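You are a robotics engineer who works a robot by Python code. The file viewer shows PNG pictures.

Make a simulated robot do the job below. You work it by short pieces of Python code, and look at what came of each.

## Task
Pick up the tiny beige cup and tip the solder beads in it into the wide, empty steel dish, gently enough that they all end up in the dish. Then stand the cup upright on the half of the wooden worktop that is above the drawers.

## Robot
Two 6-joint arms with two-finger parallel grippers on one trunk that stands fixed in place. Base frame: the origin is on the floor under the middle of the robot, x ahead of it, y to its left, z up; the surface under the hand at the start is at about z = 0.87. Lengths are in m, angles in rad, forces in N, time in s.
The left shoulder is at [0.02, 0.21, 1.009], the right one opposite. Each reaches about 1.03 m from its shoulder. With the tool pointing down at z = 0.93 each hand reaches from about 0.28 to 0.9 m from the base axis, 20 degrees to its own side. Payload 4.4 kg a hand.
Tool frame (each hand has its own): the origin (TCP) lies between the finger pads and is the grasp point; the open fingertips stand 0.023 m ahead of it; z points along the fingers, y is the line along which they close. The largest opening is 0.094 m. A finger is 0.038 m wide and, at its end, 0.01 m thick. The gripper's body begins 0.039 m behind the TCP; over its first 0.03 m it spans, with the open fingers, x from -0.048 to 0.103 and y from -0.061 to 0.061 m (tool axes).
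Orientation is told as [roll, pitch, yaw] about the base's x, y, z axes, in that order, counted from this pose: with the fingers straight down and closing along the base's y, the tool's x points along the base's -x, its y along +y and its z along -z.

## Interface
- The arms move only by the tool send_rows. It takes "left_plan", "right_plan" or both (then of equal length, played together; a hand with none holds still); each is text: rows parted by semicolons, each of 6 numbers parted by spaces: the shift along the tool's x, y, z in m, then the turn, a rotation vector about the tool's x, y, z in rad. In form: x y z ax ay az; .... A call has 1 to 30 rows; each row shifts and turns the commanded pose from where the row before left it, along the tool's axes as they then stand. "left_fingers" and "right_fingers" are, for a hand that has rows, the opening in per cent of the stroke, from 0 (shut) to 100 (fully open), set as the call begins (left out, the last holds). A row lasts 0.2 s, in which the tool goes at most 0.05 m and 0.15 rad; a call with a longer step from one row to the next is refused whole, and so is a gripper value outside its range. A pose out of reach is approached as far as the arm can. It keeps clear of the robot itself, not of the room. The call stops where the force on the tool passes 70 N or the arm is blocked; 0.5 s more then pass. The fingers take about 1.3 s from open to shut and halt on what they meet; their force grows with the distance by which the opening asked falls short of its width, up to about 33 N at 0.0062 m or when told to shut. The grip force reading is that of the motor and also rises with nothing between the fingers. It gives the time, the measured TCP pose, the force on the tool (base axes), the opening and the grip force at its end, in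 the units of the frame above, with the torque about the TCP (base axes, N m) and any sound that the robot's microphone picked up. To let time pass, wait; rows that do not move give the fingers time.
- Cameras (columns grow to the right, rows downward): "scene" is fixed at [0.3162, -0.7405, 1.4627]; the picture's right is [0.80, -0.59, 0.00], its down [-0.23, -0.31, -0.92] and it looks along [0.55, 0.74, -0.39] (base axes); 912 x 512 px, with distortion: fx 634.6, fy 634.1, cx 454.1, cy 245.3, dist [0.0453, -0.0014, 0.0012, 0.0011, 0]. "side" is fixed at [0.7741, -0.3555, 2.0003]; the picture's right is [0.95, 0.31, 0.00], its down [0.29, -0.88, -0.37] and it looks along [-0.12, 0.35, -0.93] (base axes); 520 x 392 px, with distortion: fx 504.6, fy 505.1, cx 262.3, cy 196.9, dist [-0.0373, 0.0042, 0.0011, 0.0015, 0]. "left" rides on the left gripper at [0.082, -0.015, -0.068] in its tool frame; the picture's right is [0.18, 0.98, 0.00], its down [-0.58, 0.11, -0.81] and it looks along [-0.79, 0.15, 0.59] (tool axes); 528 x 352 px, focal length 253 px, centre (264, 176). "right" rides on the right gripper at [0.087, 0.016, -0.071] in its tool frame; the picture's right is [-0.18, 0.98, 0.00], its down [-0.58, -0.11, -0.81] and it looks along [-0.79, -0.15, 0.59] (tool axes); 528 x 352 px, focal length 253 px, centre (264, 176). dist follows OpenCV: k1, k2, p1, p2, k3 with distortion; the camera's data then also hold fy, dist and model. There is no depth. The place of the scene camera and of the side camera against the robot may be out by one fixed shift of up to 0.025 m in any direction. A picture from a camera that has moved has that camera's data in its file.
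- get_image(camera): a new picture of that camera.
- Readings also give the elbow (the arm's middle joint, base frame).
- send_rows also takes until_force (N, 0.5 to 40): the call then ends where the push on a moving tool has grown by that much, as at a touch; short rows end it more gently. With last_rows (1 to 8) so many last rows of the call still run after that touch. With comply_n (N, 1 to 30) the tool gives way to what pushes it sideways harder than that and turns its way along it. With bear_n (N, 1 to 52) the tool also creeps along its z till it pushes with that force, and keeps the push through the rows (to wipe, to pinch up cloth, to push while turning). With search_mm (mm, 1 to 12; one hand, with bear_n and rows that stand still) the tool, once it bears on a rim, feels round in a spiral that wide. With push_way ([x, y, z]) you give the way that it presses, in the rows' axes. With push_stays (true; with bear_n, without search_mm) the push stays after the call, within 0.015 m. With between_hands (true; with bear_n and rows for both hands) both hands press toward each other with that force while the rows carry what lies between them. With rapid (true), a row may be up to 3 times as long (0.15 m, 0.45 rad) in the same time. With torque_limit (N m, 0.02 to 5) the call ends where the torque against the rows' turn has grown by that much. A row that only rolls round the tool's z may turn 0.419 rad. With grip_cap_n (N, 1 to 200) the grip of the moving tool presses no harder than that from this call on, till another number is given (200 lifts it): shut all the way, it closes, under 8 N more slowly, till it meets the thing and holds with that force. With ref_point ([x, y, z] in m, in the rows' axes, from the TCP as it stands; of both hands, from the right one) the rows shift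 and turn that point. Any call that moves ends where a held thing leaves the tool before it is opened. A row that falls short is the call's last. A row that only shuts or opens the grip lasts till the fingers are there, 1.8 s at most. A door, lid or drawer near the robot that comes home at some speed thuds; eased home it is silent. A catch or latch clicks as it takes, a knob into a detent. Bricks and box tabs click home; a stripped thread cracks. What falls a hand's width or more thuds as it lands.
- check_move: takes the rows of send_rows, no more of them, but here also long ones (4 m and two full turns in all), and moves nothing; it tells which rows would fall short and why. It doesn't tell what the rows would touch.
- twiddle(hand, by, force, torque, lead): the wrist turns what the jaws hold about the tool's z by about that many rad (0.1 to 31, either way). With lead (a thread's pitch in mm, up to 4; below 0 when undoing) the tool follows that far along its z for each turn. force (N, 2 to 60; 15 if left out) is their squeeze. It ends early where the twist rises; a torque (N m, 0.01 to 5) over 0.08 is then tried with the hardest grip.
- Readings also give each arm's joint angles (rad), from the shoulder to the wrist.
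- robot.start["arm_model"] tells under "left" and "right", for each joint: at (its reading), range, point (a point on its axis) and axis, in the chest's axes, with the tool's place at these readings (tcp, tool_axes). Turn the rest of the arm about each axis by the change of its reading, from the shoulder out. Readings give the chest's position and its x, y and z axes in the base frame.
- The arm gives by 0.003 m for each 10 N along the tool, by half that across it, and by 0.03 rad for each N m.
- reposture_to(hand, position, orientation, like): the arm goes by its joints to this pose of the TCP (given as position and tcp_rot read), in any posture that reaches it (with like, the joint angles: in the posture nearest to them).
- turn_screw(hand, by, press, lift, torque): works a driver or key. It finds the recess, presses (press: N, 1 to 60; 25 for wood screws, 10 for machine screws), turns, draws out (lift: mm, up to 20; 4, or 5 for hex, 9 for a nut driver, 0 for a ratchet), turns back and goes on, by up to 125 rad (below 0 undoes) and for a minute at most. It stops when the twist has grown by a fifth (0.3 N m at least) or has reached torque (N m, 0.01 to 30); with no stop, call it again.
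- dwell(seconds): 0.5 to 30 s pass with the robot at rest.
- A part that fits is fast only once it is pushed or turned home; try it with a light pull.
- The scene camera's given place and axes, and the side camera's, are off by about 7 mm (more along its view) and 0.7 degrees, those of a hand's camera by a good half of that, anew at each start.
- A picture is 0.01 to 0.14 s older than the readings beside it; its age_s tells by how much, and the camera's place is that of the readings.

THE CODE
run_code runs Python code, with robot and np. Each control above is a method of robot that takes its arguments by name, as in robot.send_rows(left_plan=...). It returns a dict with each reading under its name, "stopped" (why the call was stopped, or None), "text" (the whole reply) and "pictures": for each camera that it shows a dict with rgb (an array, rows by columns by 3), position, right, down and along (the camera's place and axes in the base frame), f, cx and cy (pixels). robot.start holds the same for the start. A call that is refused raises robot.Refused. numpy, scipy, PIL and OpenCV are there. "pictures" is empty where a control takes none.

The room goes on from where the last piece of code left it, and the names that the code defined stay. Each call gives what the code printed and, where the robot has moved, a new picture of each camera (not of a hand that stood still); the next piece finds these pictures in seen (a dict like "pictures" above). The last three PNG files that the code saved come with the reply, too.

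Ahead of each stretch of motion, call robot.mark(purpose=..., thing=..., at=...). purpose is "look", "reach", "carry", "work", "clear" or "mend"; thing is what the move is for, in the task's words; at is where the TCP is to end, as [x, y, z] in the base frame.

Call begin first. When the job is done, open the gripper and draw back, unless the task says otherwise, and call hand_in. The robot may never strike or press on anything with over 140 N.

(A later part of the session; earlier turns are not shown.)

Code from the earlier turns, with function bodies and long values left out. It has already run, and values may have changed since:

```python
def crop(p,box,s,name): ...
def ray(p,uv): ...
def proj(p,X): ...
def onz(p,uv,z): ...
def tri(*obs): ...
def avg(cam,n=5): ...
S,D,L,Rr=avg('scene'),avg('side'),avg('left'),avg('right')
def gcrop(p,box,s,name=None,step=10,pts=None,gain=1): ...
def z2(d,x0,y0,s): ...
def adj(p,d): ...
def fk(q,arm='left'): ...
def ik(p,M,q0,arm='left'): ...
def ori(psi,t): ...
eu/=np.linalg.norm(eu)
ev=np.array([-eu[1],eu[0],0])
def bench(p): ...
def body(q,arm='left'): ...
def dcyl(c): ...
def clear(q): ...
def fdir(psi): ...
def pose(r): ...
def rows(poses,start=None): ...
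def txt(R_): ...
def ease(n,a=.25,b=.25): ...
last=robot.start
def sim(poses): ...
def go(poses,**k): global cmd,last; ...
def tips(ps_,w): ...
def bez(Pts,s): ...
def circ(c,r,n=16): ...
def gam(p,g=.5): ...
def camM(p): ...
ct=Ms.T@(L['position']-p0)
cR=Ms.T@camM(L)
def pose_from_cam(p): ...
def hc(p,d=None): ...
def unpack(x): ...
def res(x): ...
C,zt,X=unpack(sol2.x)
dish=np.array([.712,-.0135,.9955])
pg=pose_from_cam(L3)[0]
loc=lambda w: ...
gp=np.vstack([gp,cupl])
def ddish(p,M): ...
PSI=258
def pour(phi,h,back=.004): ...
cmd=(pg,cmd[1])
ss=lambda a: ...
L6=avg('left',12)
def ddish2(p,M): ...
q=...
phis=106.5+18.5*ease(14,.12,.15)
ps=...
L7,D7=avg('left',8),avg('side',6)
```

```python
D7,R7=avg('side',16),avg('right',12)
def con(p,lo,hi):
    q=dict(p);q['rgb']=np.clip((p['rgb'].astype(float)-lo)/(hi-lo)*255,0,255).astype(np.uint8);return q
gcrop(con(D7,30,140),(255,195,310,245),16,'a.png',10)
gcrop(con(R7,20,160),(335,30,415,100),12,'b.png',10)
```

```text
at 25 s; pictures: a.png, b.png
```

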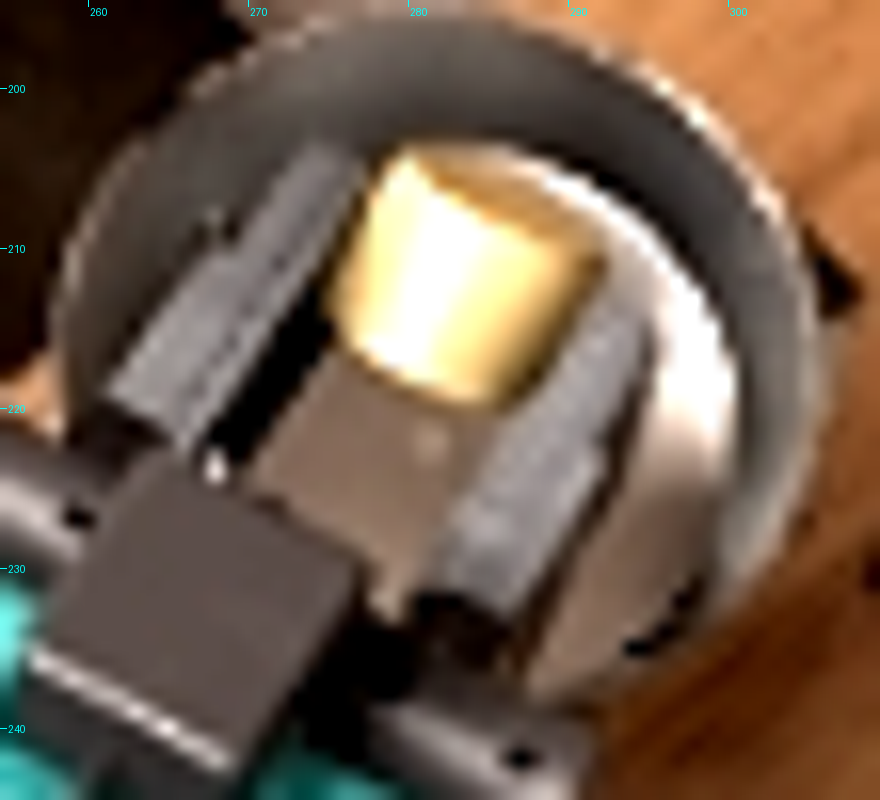

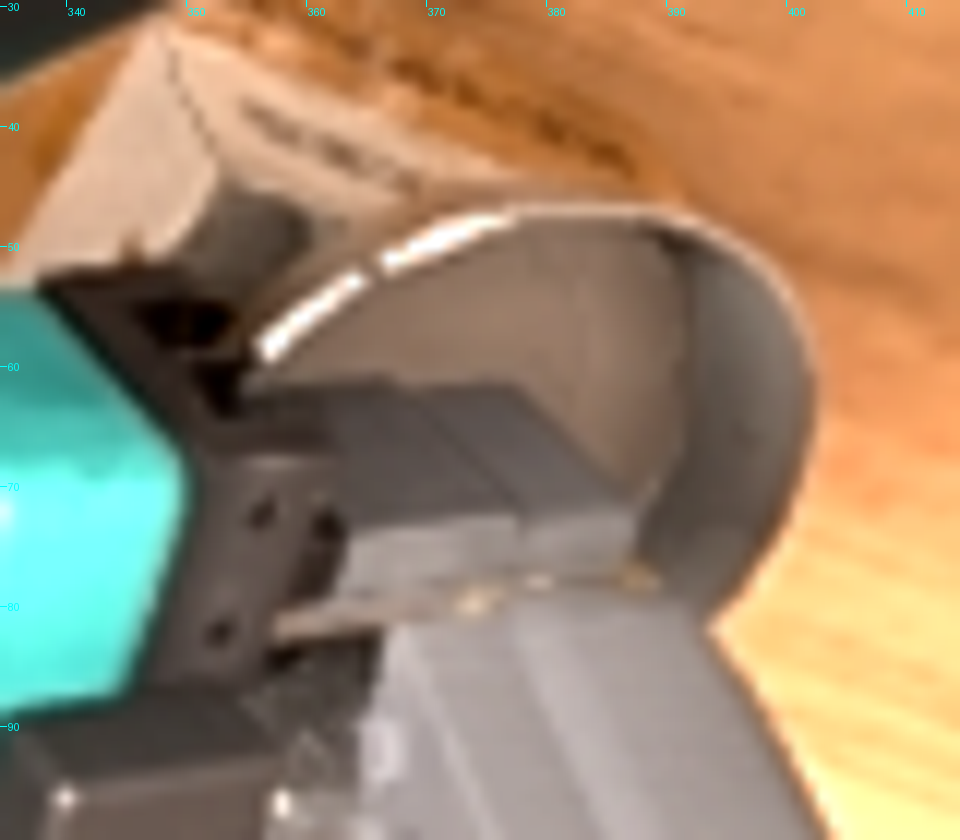

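```python
def camat(p,M):
    q=dict(L);q['position']=p+M@ct;A=M@cR;q['right'],q['down'],q['along']=A.T;return hc(q)
def rimrow(ps_):
    u=proj(camat(*ps_),circ(dish,.05,200));return u[np.abs(u[:,0]-262)<5][:,1].max()
print([rimrow(pour(*a,back=.006)) for a in((125,.015),(118,.021),(116,.021),(116,.023))])
ps=[pour(125-9*s,.015+.008*s,back=.006) for s in ease(4,.4,.4)]
robot.mark(purpose='work',thing='solder beads into the steel dish',at=ps[-1][0].tolist())
r=go(ps)
L8,D8=avg('left',8),avg('side',10)
gcrop(gam(L8,.5),(200,80,330,185),8,'c.png',10,gain=1.4)
gcrop(con(D8,30,140),(255,195,310,245),16,'a.png',10)
```

```text
[np.float64(151.03512865252037), np.float64(108.7769666531128), np.float64(101.60426238941766), np.float64(94.66245665968852)]
stopped None t 26.3 pos [ 0.7089 -0.0311  1.0292] err [-0.0003 -0.0024 -0.0027] [ 0.0005  0.002  -0.0038] F [0.3, 0.2, -0.1] w 0.03 g 9.0 [-0.586, 1.148, 0.0, 1.258, -1.225, 1.772, 2.382] []
at 26 s; pictures: scene, left, side, c.png, a.png
```

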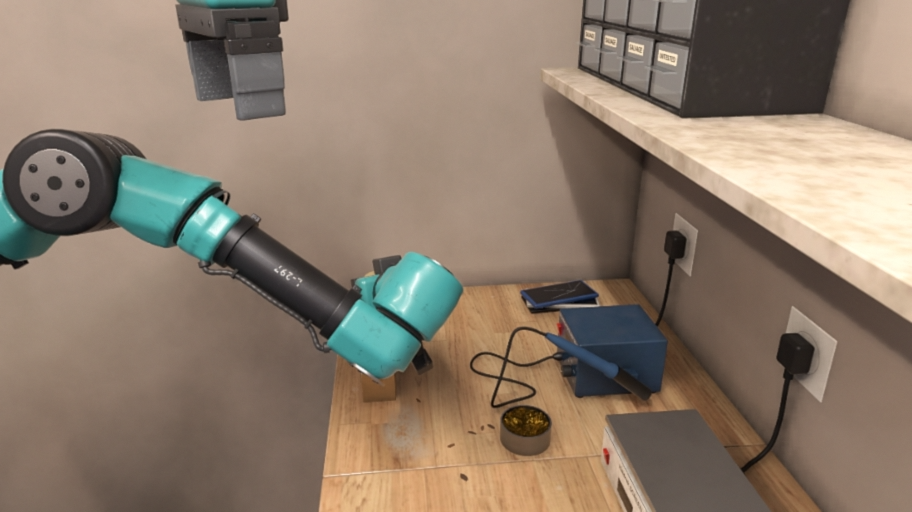

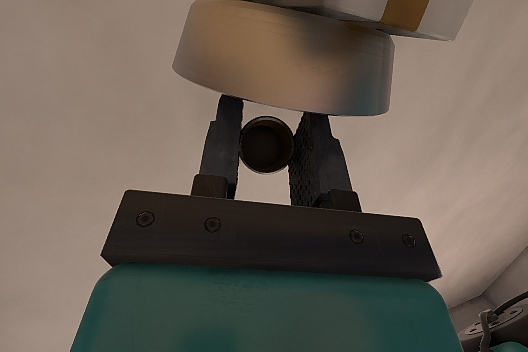

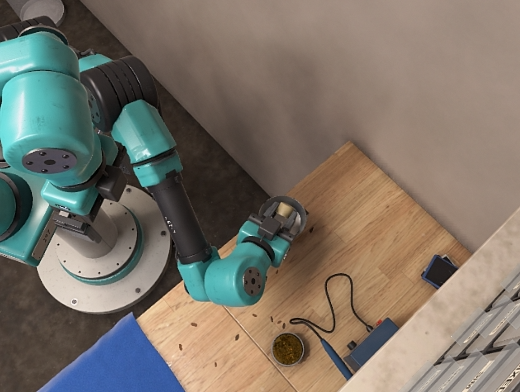

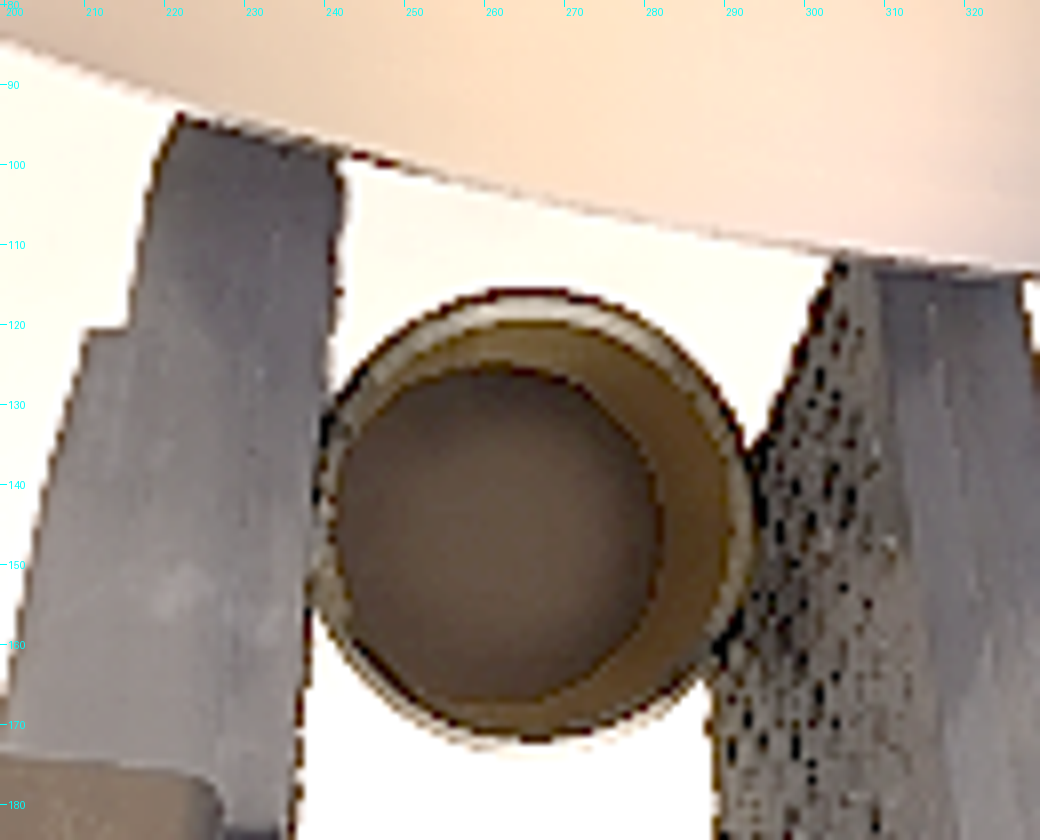

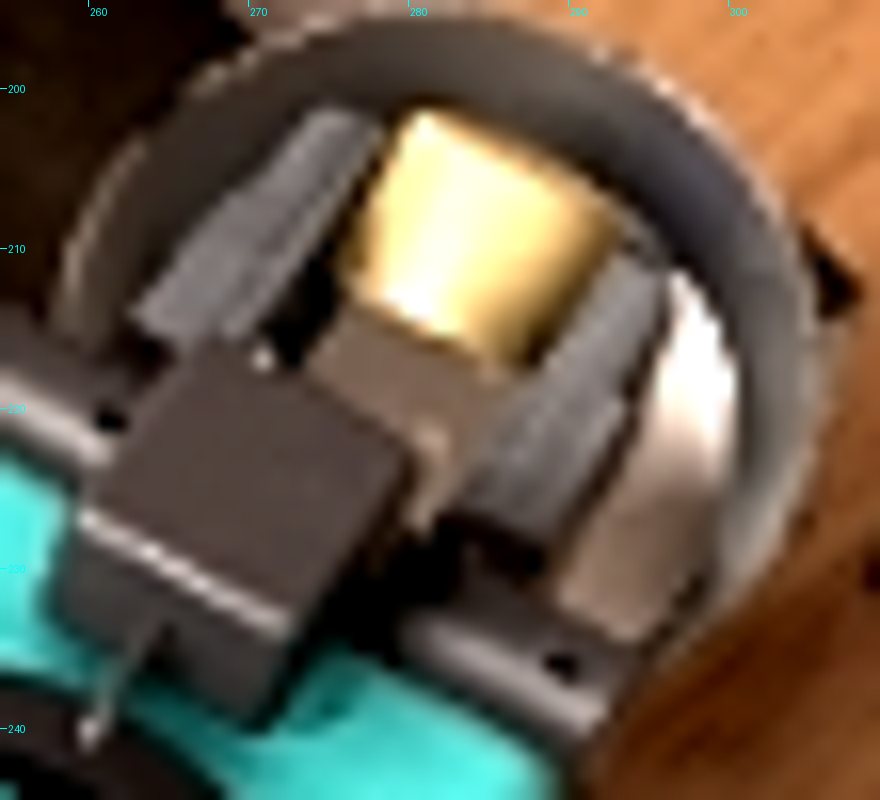

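```python
ps=[]
for s in ease(13,.2,.2):
    p,M=pour(116-86*s,.023+.022*s,back=.006);ps.append((p+np.array([.02,.005,0])*s*s,M))
cl=sim(ps);dd=min(ddish(*p_) for p_ in ps);print(dd)
robot.mark(purpose='carry',thing='tiny beige cup',at=ps[-1][0].tolist())
r=go(ps)
L9=avg('left',5)
gcrop(gam(L9,.7),(190,0,410,190),5,'c.png',10)
```

```text
min clear [ 0.0285  0.1544  0.0667 -0.    ] qend [-0.37  0.91  0.    1.02  0.02  1.27  1.74] max step 0.0059 0.1435
every row is in reach
0.022471068749166417
stopped None t 29.2 pos [0.7374 0.0085 1.0617] err [ 0.0013 -0.0004 -0.0011] [-0.0023 -0.0014 -0.0007] F [-0.3, 0.5, -0.2] w 0.03 g 9.4 [-0.372, 0.915, 0.0, 1.023, 0.021, 1.274, 1.737] []
at 29 s; pictures: scene, left, side, c.png
```

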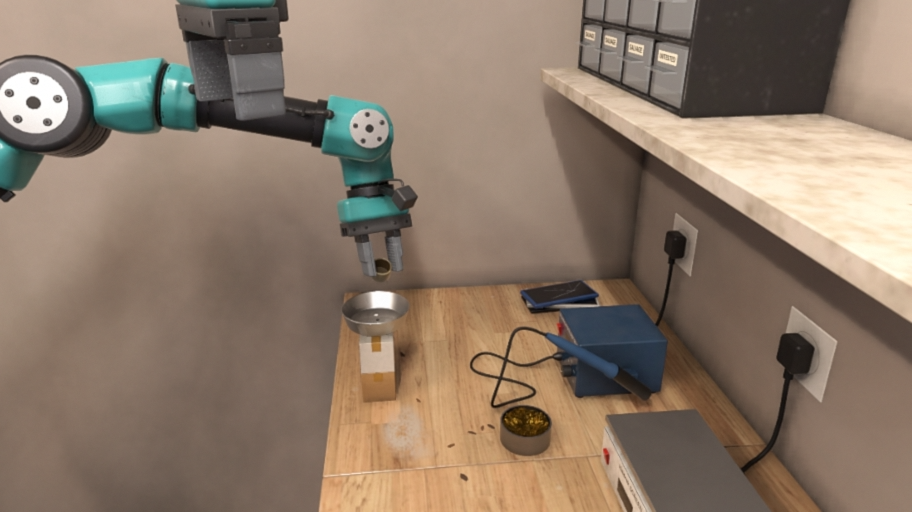

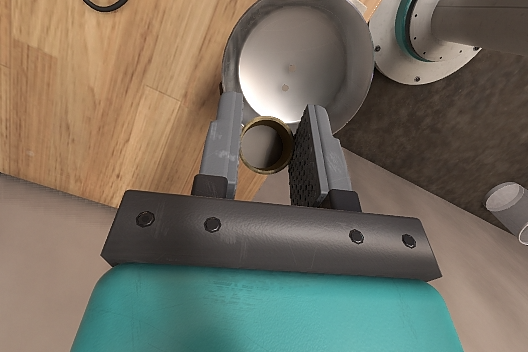

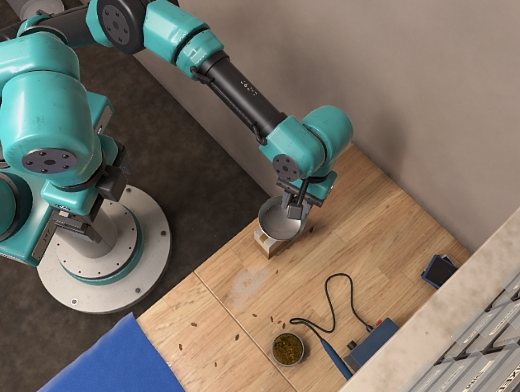

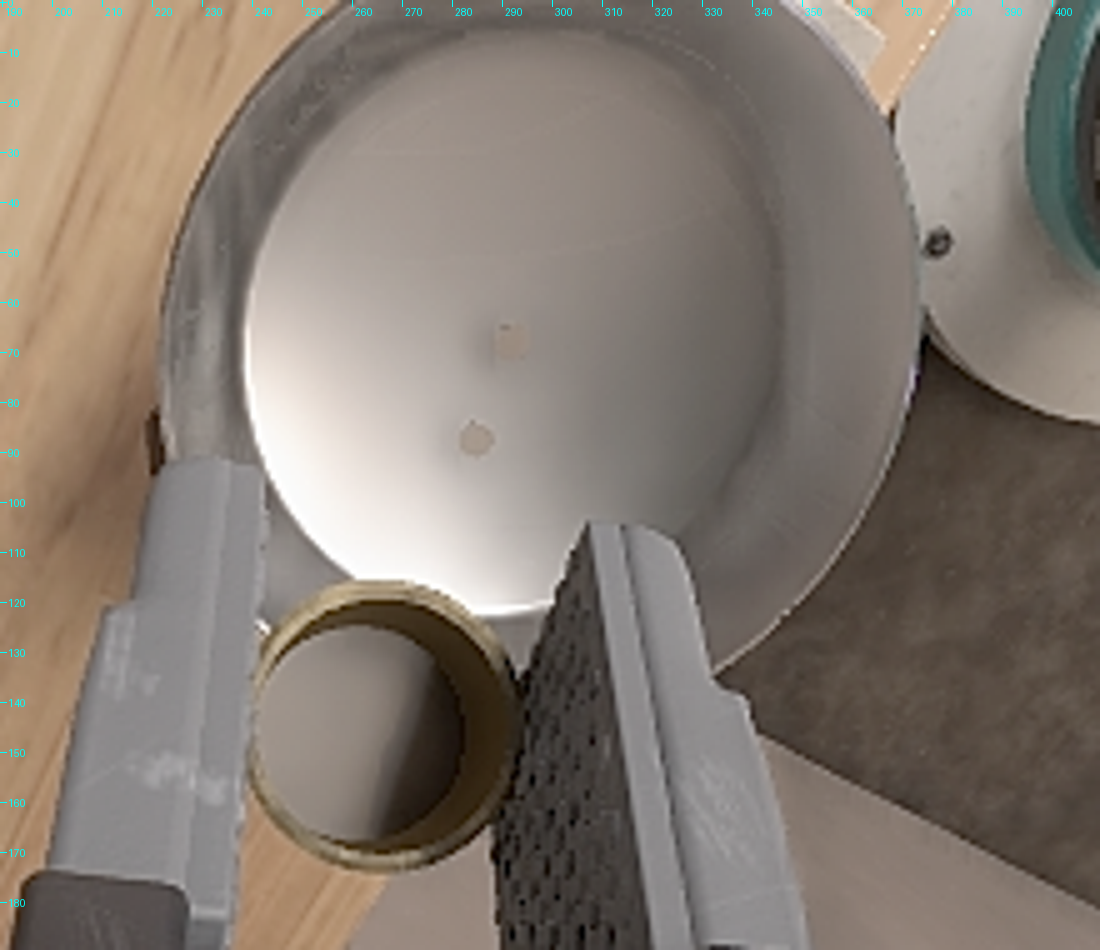

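```python
A=cmd[0];W4=pg+[0,0,.008]
ps=[(bez([A,A+[.06,.02,.015],pg+[-.01,0,.17],pg+[0,0,.10],W4],s),ori(PSI+(300-PSI)*ss(s/.7),20+30*ss(s/.6))) for s in ease(19,.2,.45)]
cl=sim(ps);dd=min(ddish(*p_) for p_ in ps);print(dd)
if cl[:3].min()>0.025 and dd>.015:
    robot.mark(purpose='carry',thing='tiny beige cup',at=pg.tolist())
    r=go(ps)
    if not r['stopped']:
        dz=r['left_position'][2]-.9012
        r=go([(W4-[0,0,dz*k/6],ori(300,50)) for k in range(1,7)],until_force=2.5)
L10,S10=avg('left',4),avg('scene',4)
print(pose_from_cam(L10)[0],pg)
gcrop(gam(L10),(180,60,370,205),6,'a.png',10)
gcrop(S10,(415,280,485,350),12,'b.png',10,gain=1.3)
```

```text
min clear [ 0.0309  0.0508  0.1277 -0.    ] qend [-0.15  1.19  0.    0.78  0.52  0.75  1.86] max step 0.0196 0.1559
every row is in reach
0.028475683684694674
Traceback (most recent call last):
  File "code25", line 7, in <module>
    r=go(ps)
  File "code8", line 24, in go
    r=robot.send_rows(left_plan=txt(rows(poses)),**k);last=r
Refused: row 6 steps farther than a row can; nothing moved
at 29 s; pictures: scene, side
```

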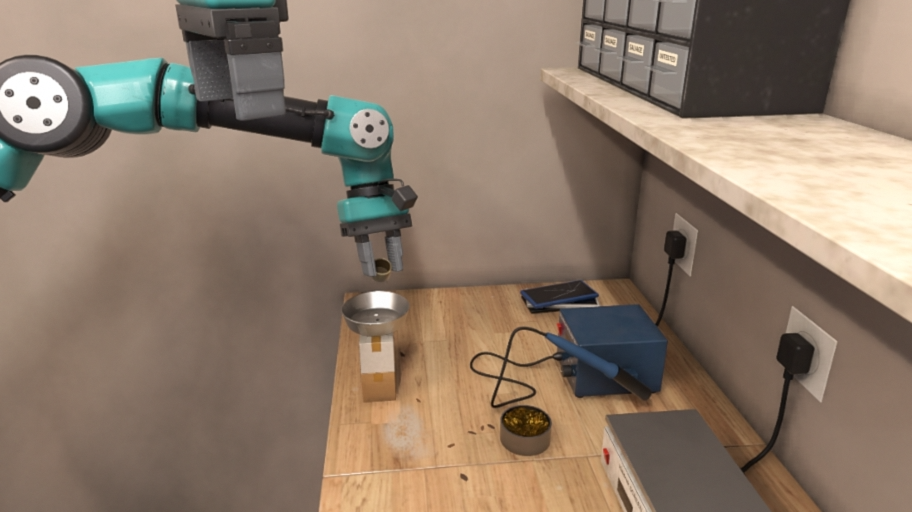

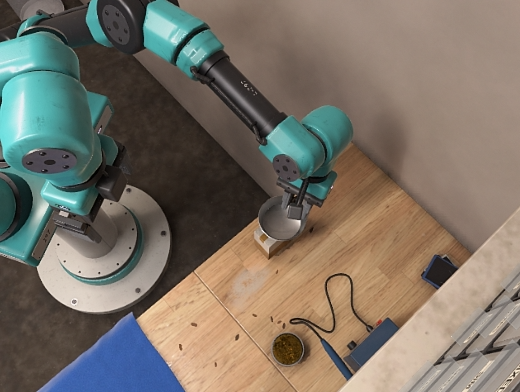

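```python
ps=[(bez([A,A+[.06,.02,.015],pg+[-.01,0,.17],pg+[0,0,.10],W4],s),ori(PSI+(300-PSI)*ss(s/.7),20+30*ss(s/.6))) for s in ease(21,.2,.45)]
cl=sim(ps);dd=min(ddish(*p_) for p_ in ps);print(dd)
if cl[:3].min()>0.025 and dd>.015:
    robot.mark(purpose='carry',thing='tiny beige cup',at=pg.tolist())
    r=go(ps)
    if not r['stopped']:
        dz=r['left_position'][2]-.9012
        r=go([(W4-[0,0,dz*k/6],ori(300,50)) for k in range(1,7)],until_force=2.5)
L10,S10=avg('left',4),avg('scene',4)
print(pose_from_cam(L10)[0],pg)
gcrop(gam(L10),(180,60,370,205),6,'a.png',10)
gcrop(S10,(415,280,485,350),12,'b.png',10,gain=1.3)
```

```text
min clear [ 0.0309  0.0508  0.1274 -0.    ] qend [-0.15  1.19  0.    0.78  0.52  0.75  1.86] max step 0.0177 0.1423
every row is in reach
0.02852037928393152
stopped None t 33.7 pos [0.8819 0.0317 0.9108] err [ 0.002  -0.0019 -0.001 ] [-0.0018  0.0004 -0.0029] F [1.2, -0.2, 0.0] w 0.03 g 8.8 [-0.155, 1.197, 0.0, 0.773, 0.522, 0.756, 1.862] []
stopped stopped in row 6 (left hand): the force on the tool changed by as much as was asked; the commanded pose now lies on the row's line, as far along as the tool got t 35.6 pos [0.8808 0.0307 0.9023] err [ 0.0009 -0.0029  0.0001] [-0.0018  0.0004 -0.0049] F [0.2, 0.6, 1.3] w 0.03 g 9.4 [-0.15, 1.203, 0.0, 0.778, 0.529, 0.747, 1.85] []
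[0.8799 0.0327 0.9046] [0.8799 0.0336 0.9038]
at 36 s; pictures: scene, left, side, a.png, b.png
```

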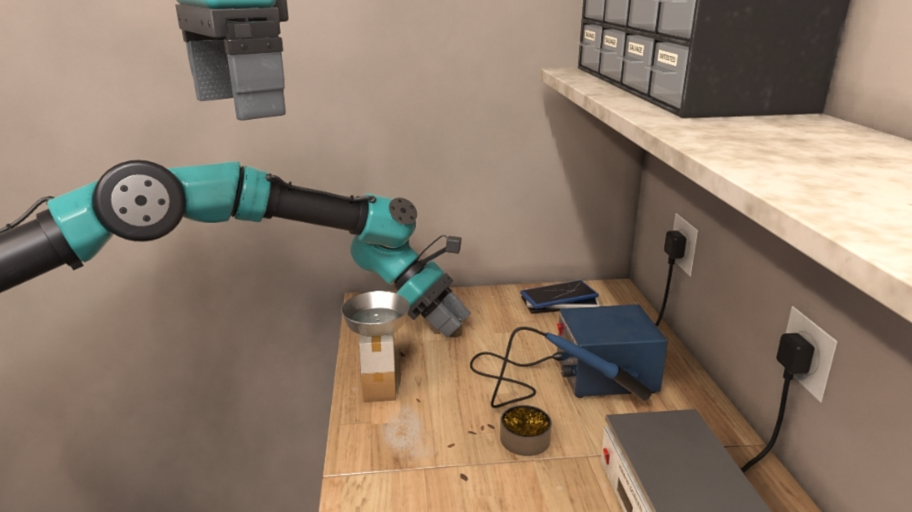

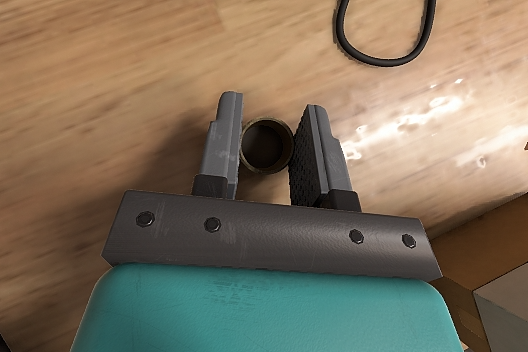

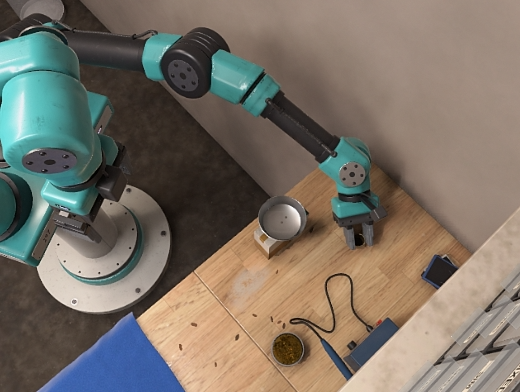

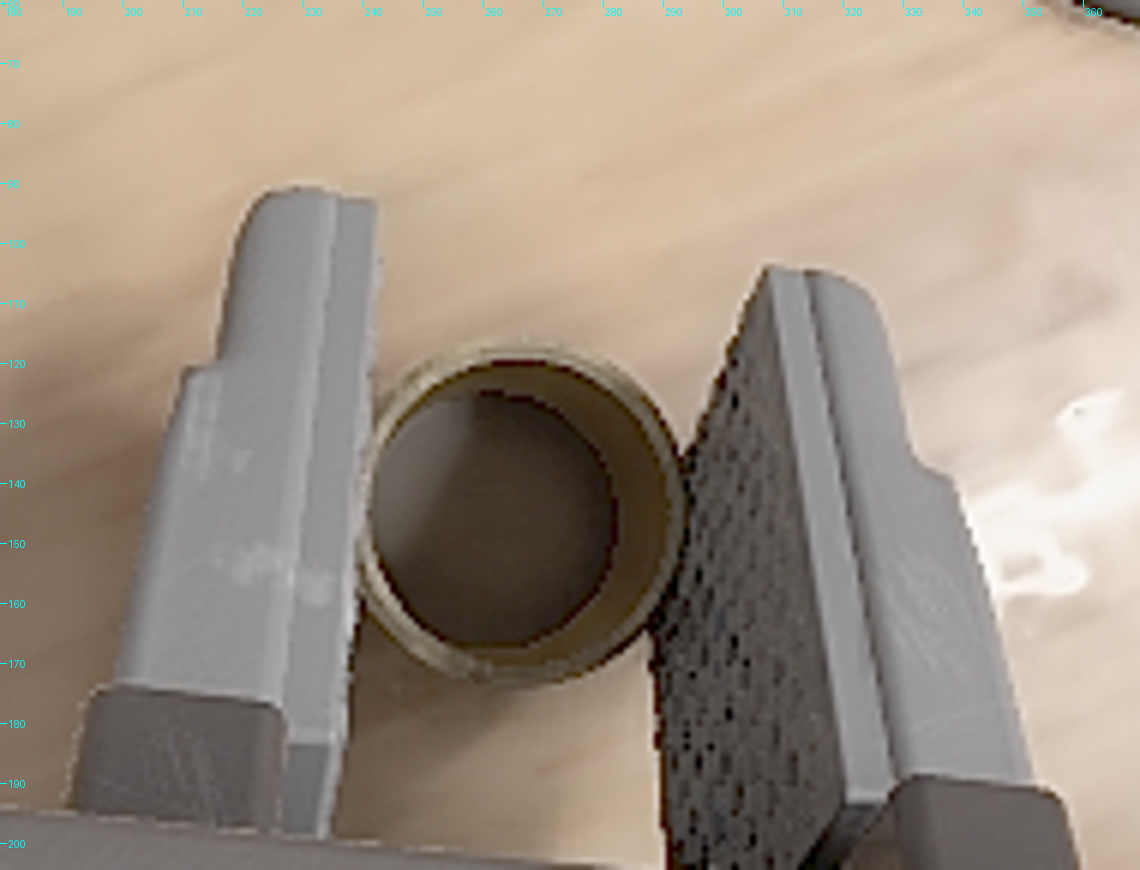

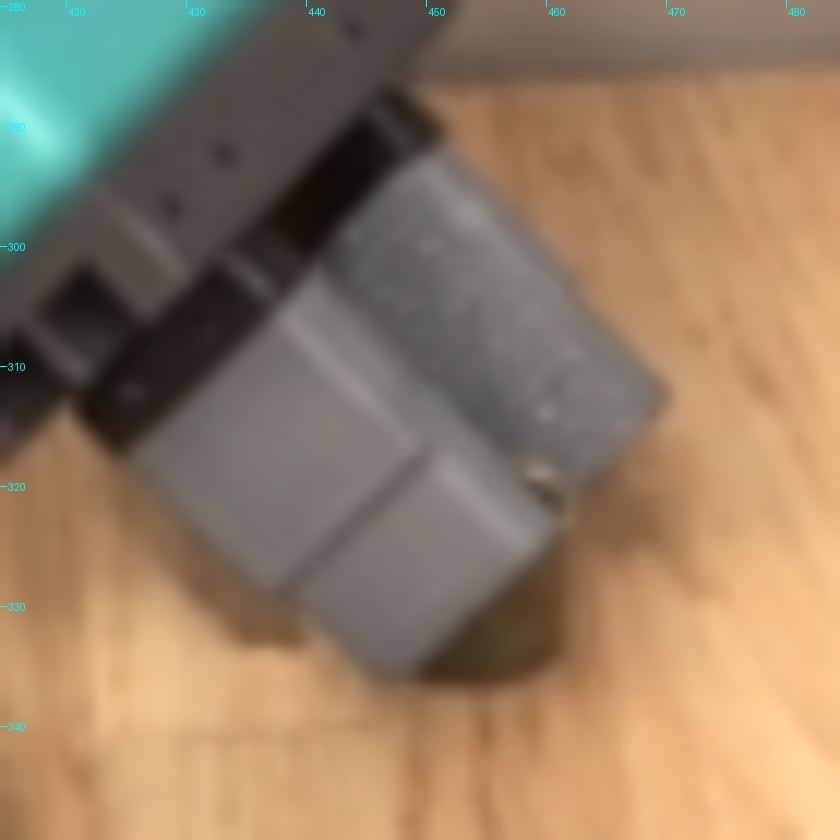

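```python
A,MA=cmd;E=np.array([.80,.085,1.12])
robot.mark(purpose='clear',thing='tiny beige cup',at=E.tolist())
ps=[(bez([A,A+[0,0,.13],E],s),MA) for s in ease(11,.4,.3)]
cl=sim(ps);print(min(dcyl(t) for p_ in ps for t in tips(p_,.094)))
r=go([cmd],left_fingers=65)
if r['left_width']>.05 and cl[:3].min()>.025:r=go(ps,left_fingers=100)
S11,D11,L11=avg('scene'),avg('side'),avg('left')
gcrop(S11,(320,270,490,410),6,'a.png',20)
gcrop(D11,(240,180,380,270),8,'b.png',20)
```

```text
min clear [ 0.0302  0.0462  0.2364 -0.    ] qend [-0.2   0.78  0.    1.08  0.45  0.83  1.99] max step 0.034 0.0
every row is in reach
0.050761320247921245
stopped None t 36.4 pos [0.8808 0.0307 0.9023] err [0. 0. 0.] [-0.     0.     0.002] F [0.6, 0.6, 0.3] w 0.0609 g 0.1 [-0.15, 1.203, 0.0, 0.778, 0.529, 0.747, 1.85] []
stopped None t 39.1 pos [0.7984 0.0842 1.1204] err [-0.0016 -0.0008  0.0004] [0.0017 0.001  0.003 ] F [-0.1, -0.6, 0.1] w 0.0939 g 0.0 [-0.206, 0.773, 0.0, 1.089, 0.447, 0.829, 1.993] []
at 39 s; pictures: scene, left, side, a.png, b.png
```

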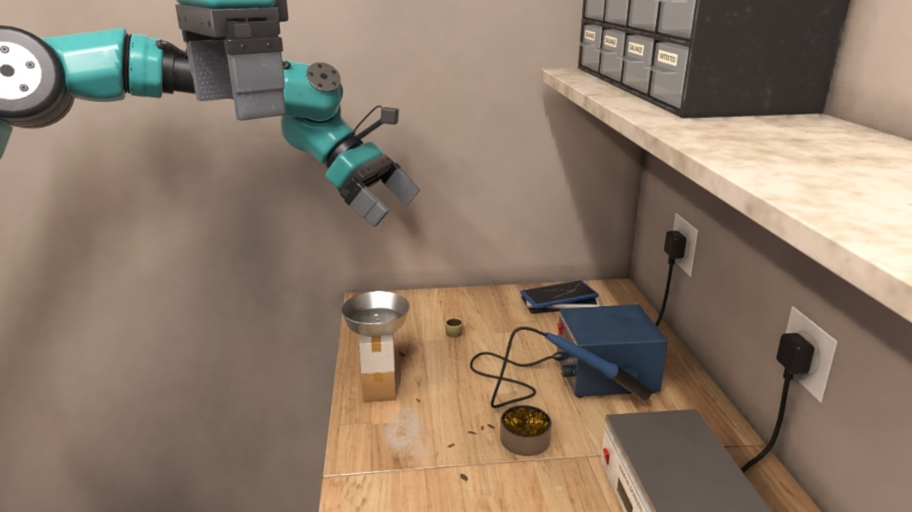

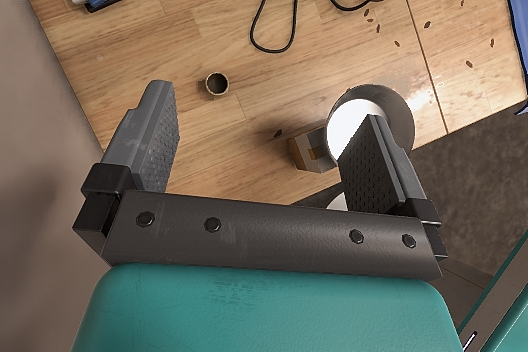

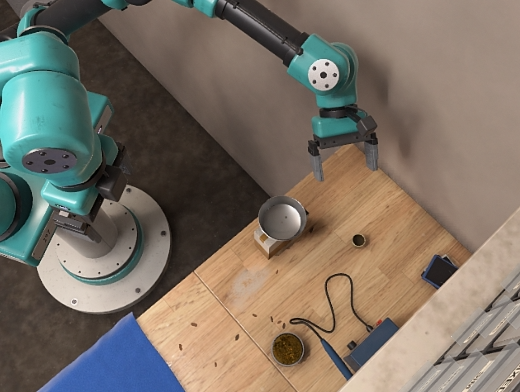

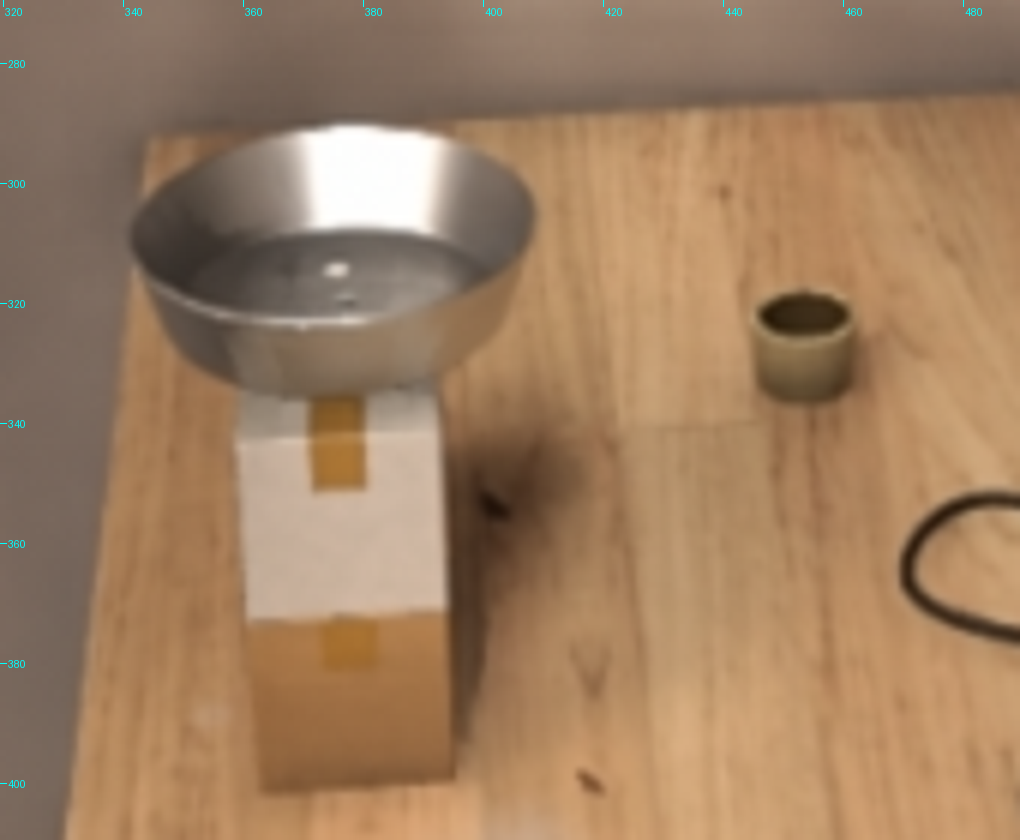

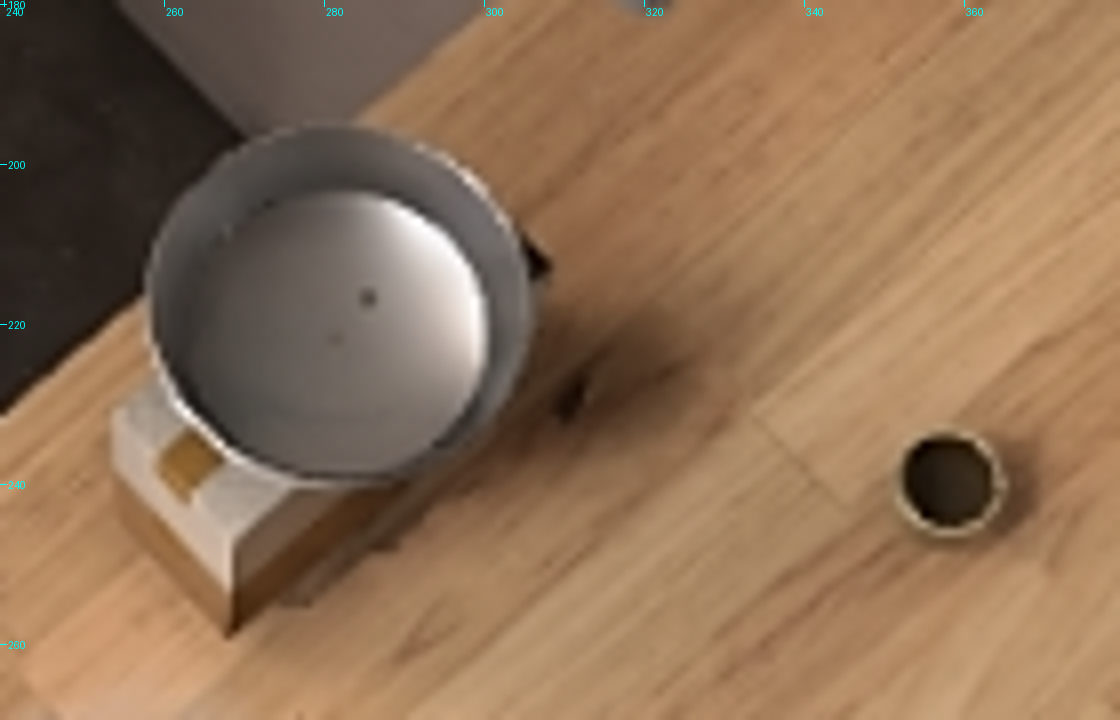

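Request:
hand_in()

```text
Handed in.
```

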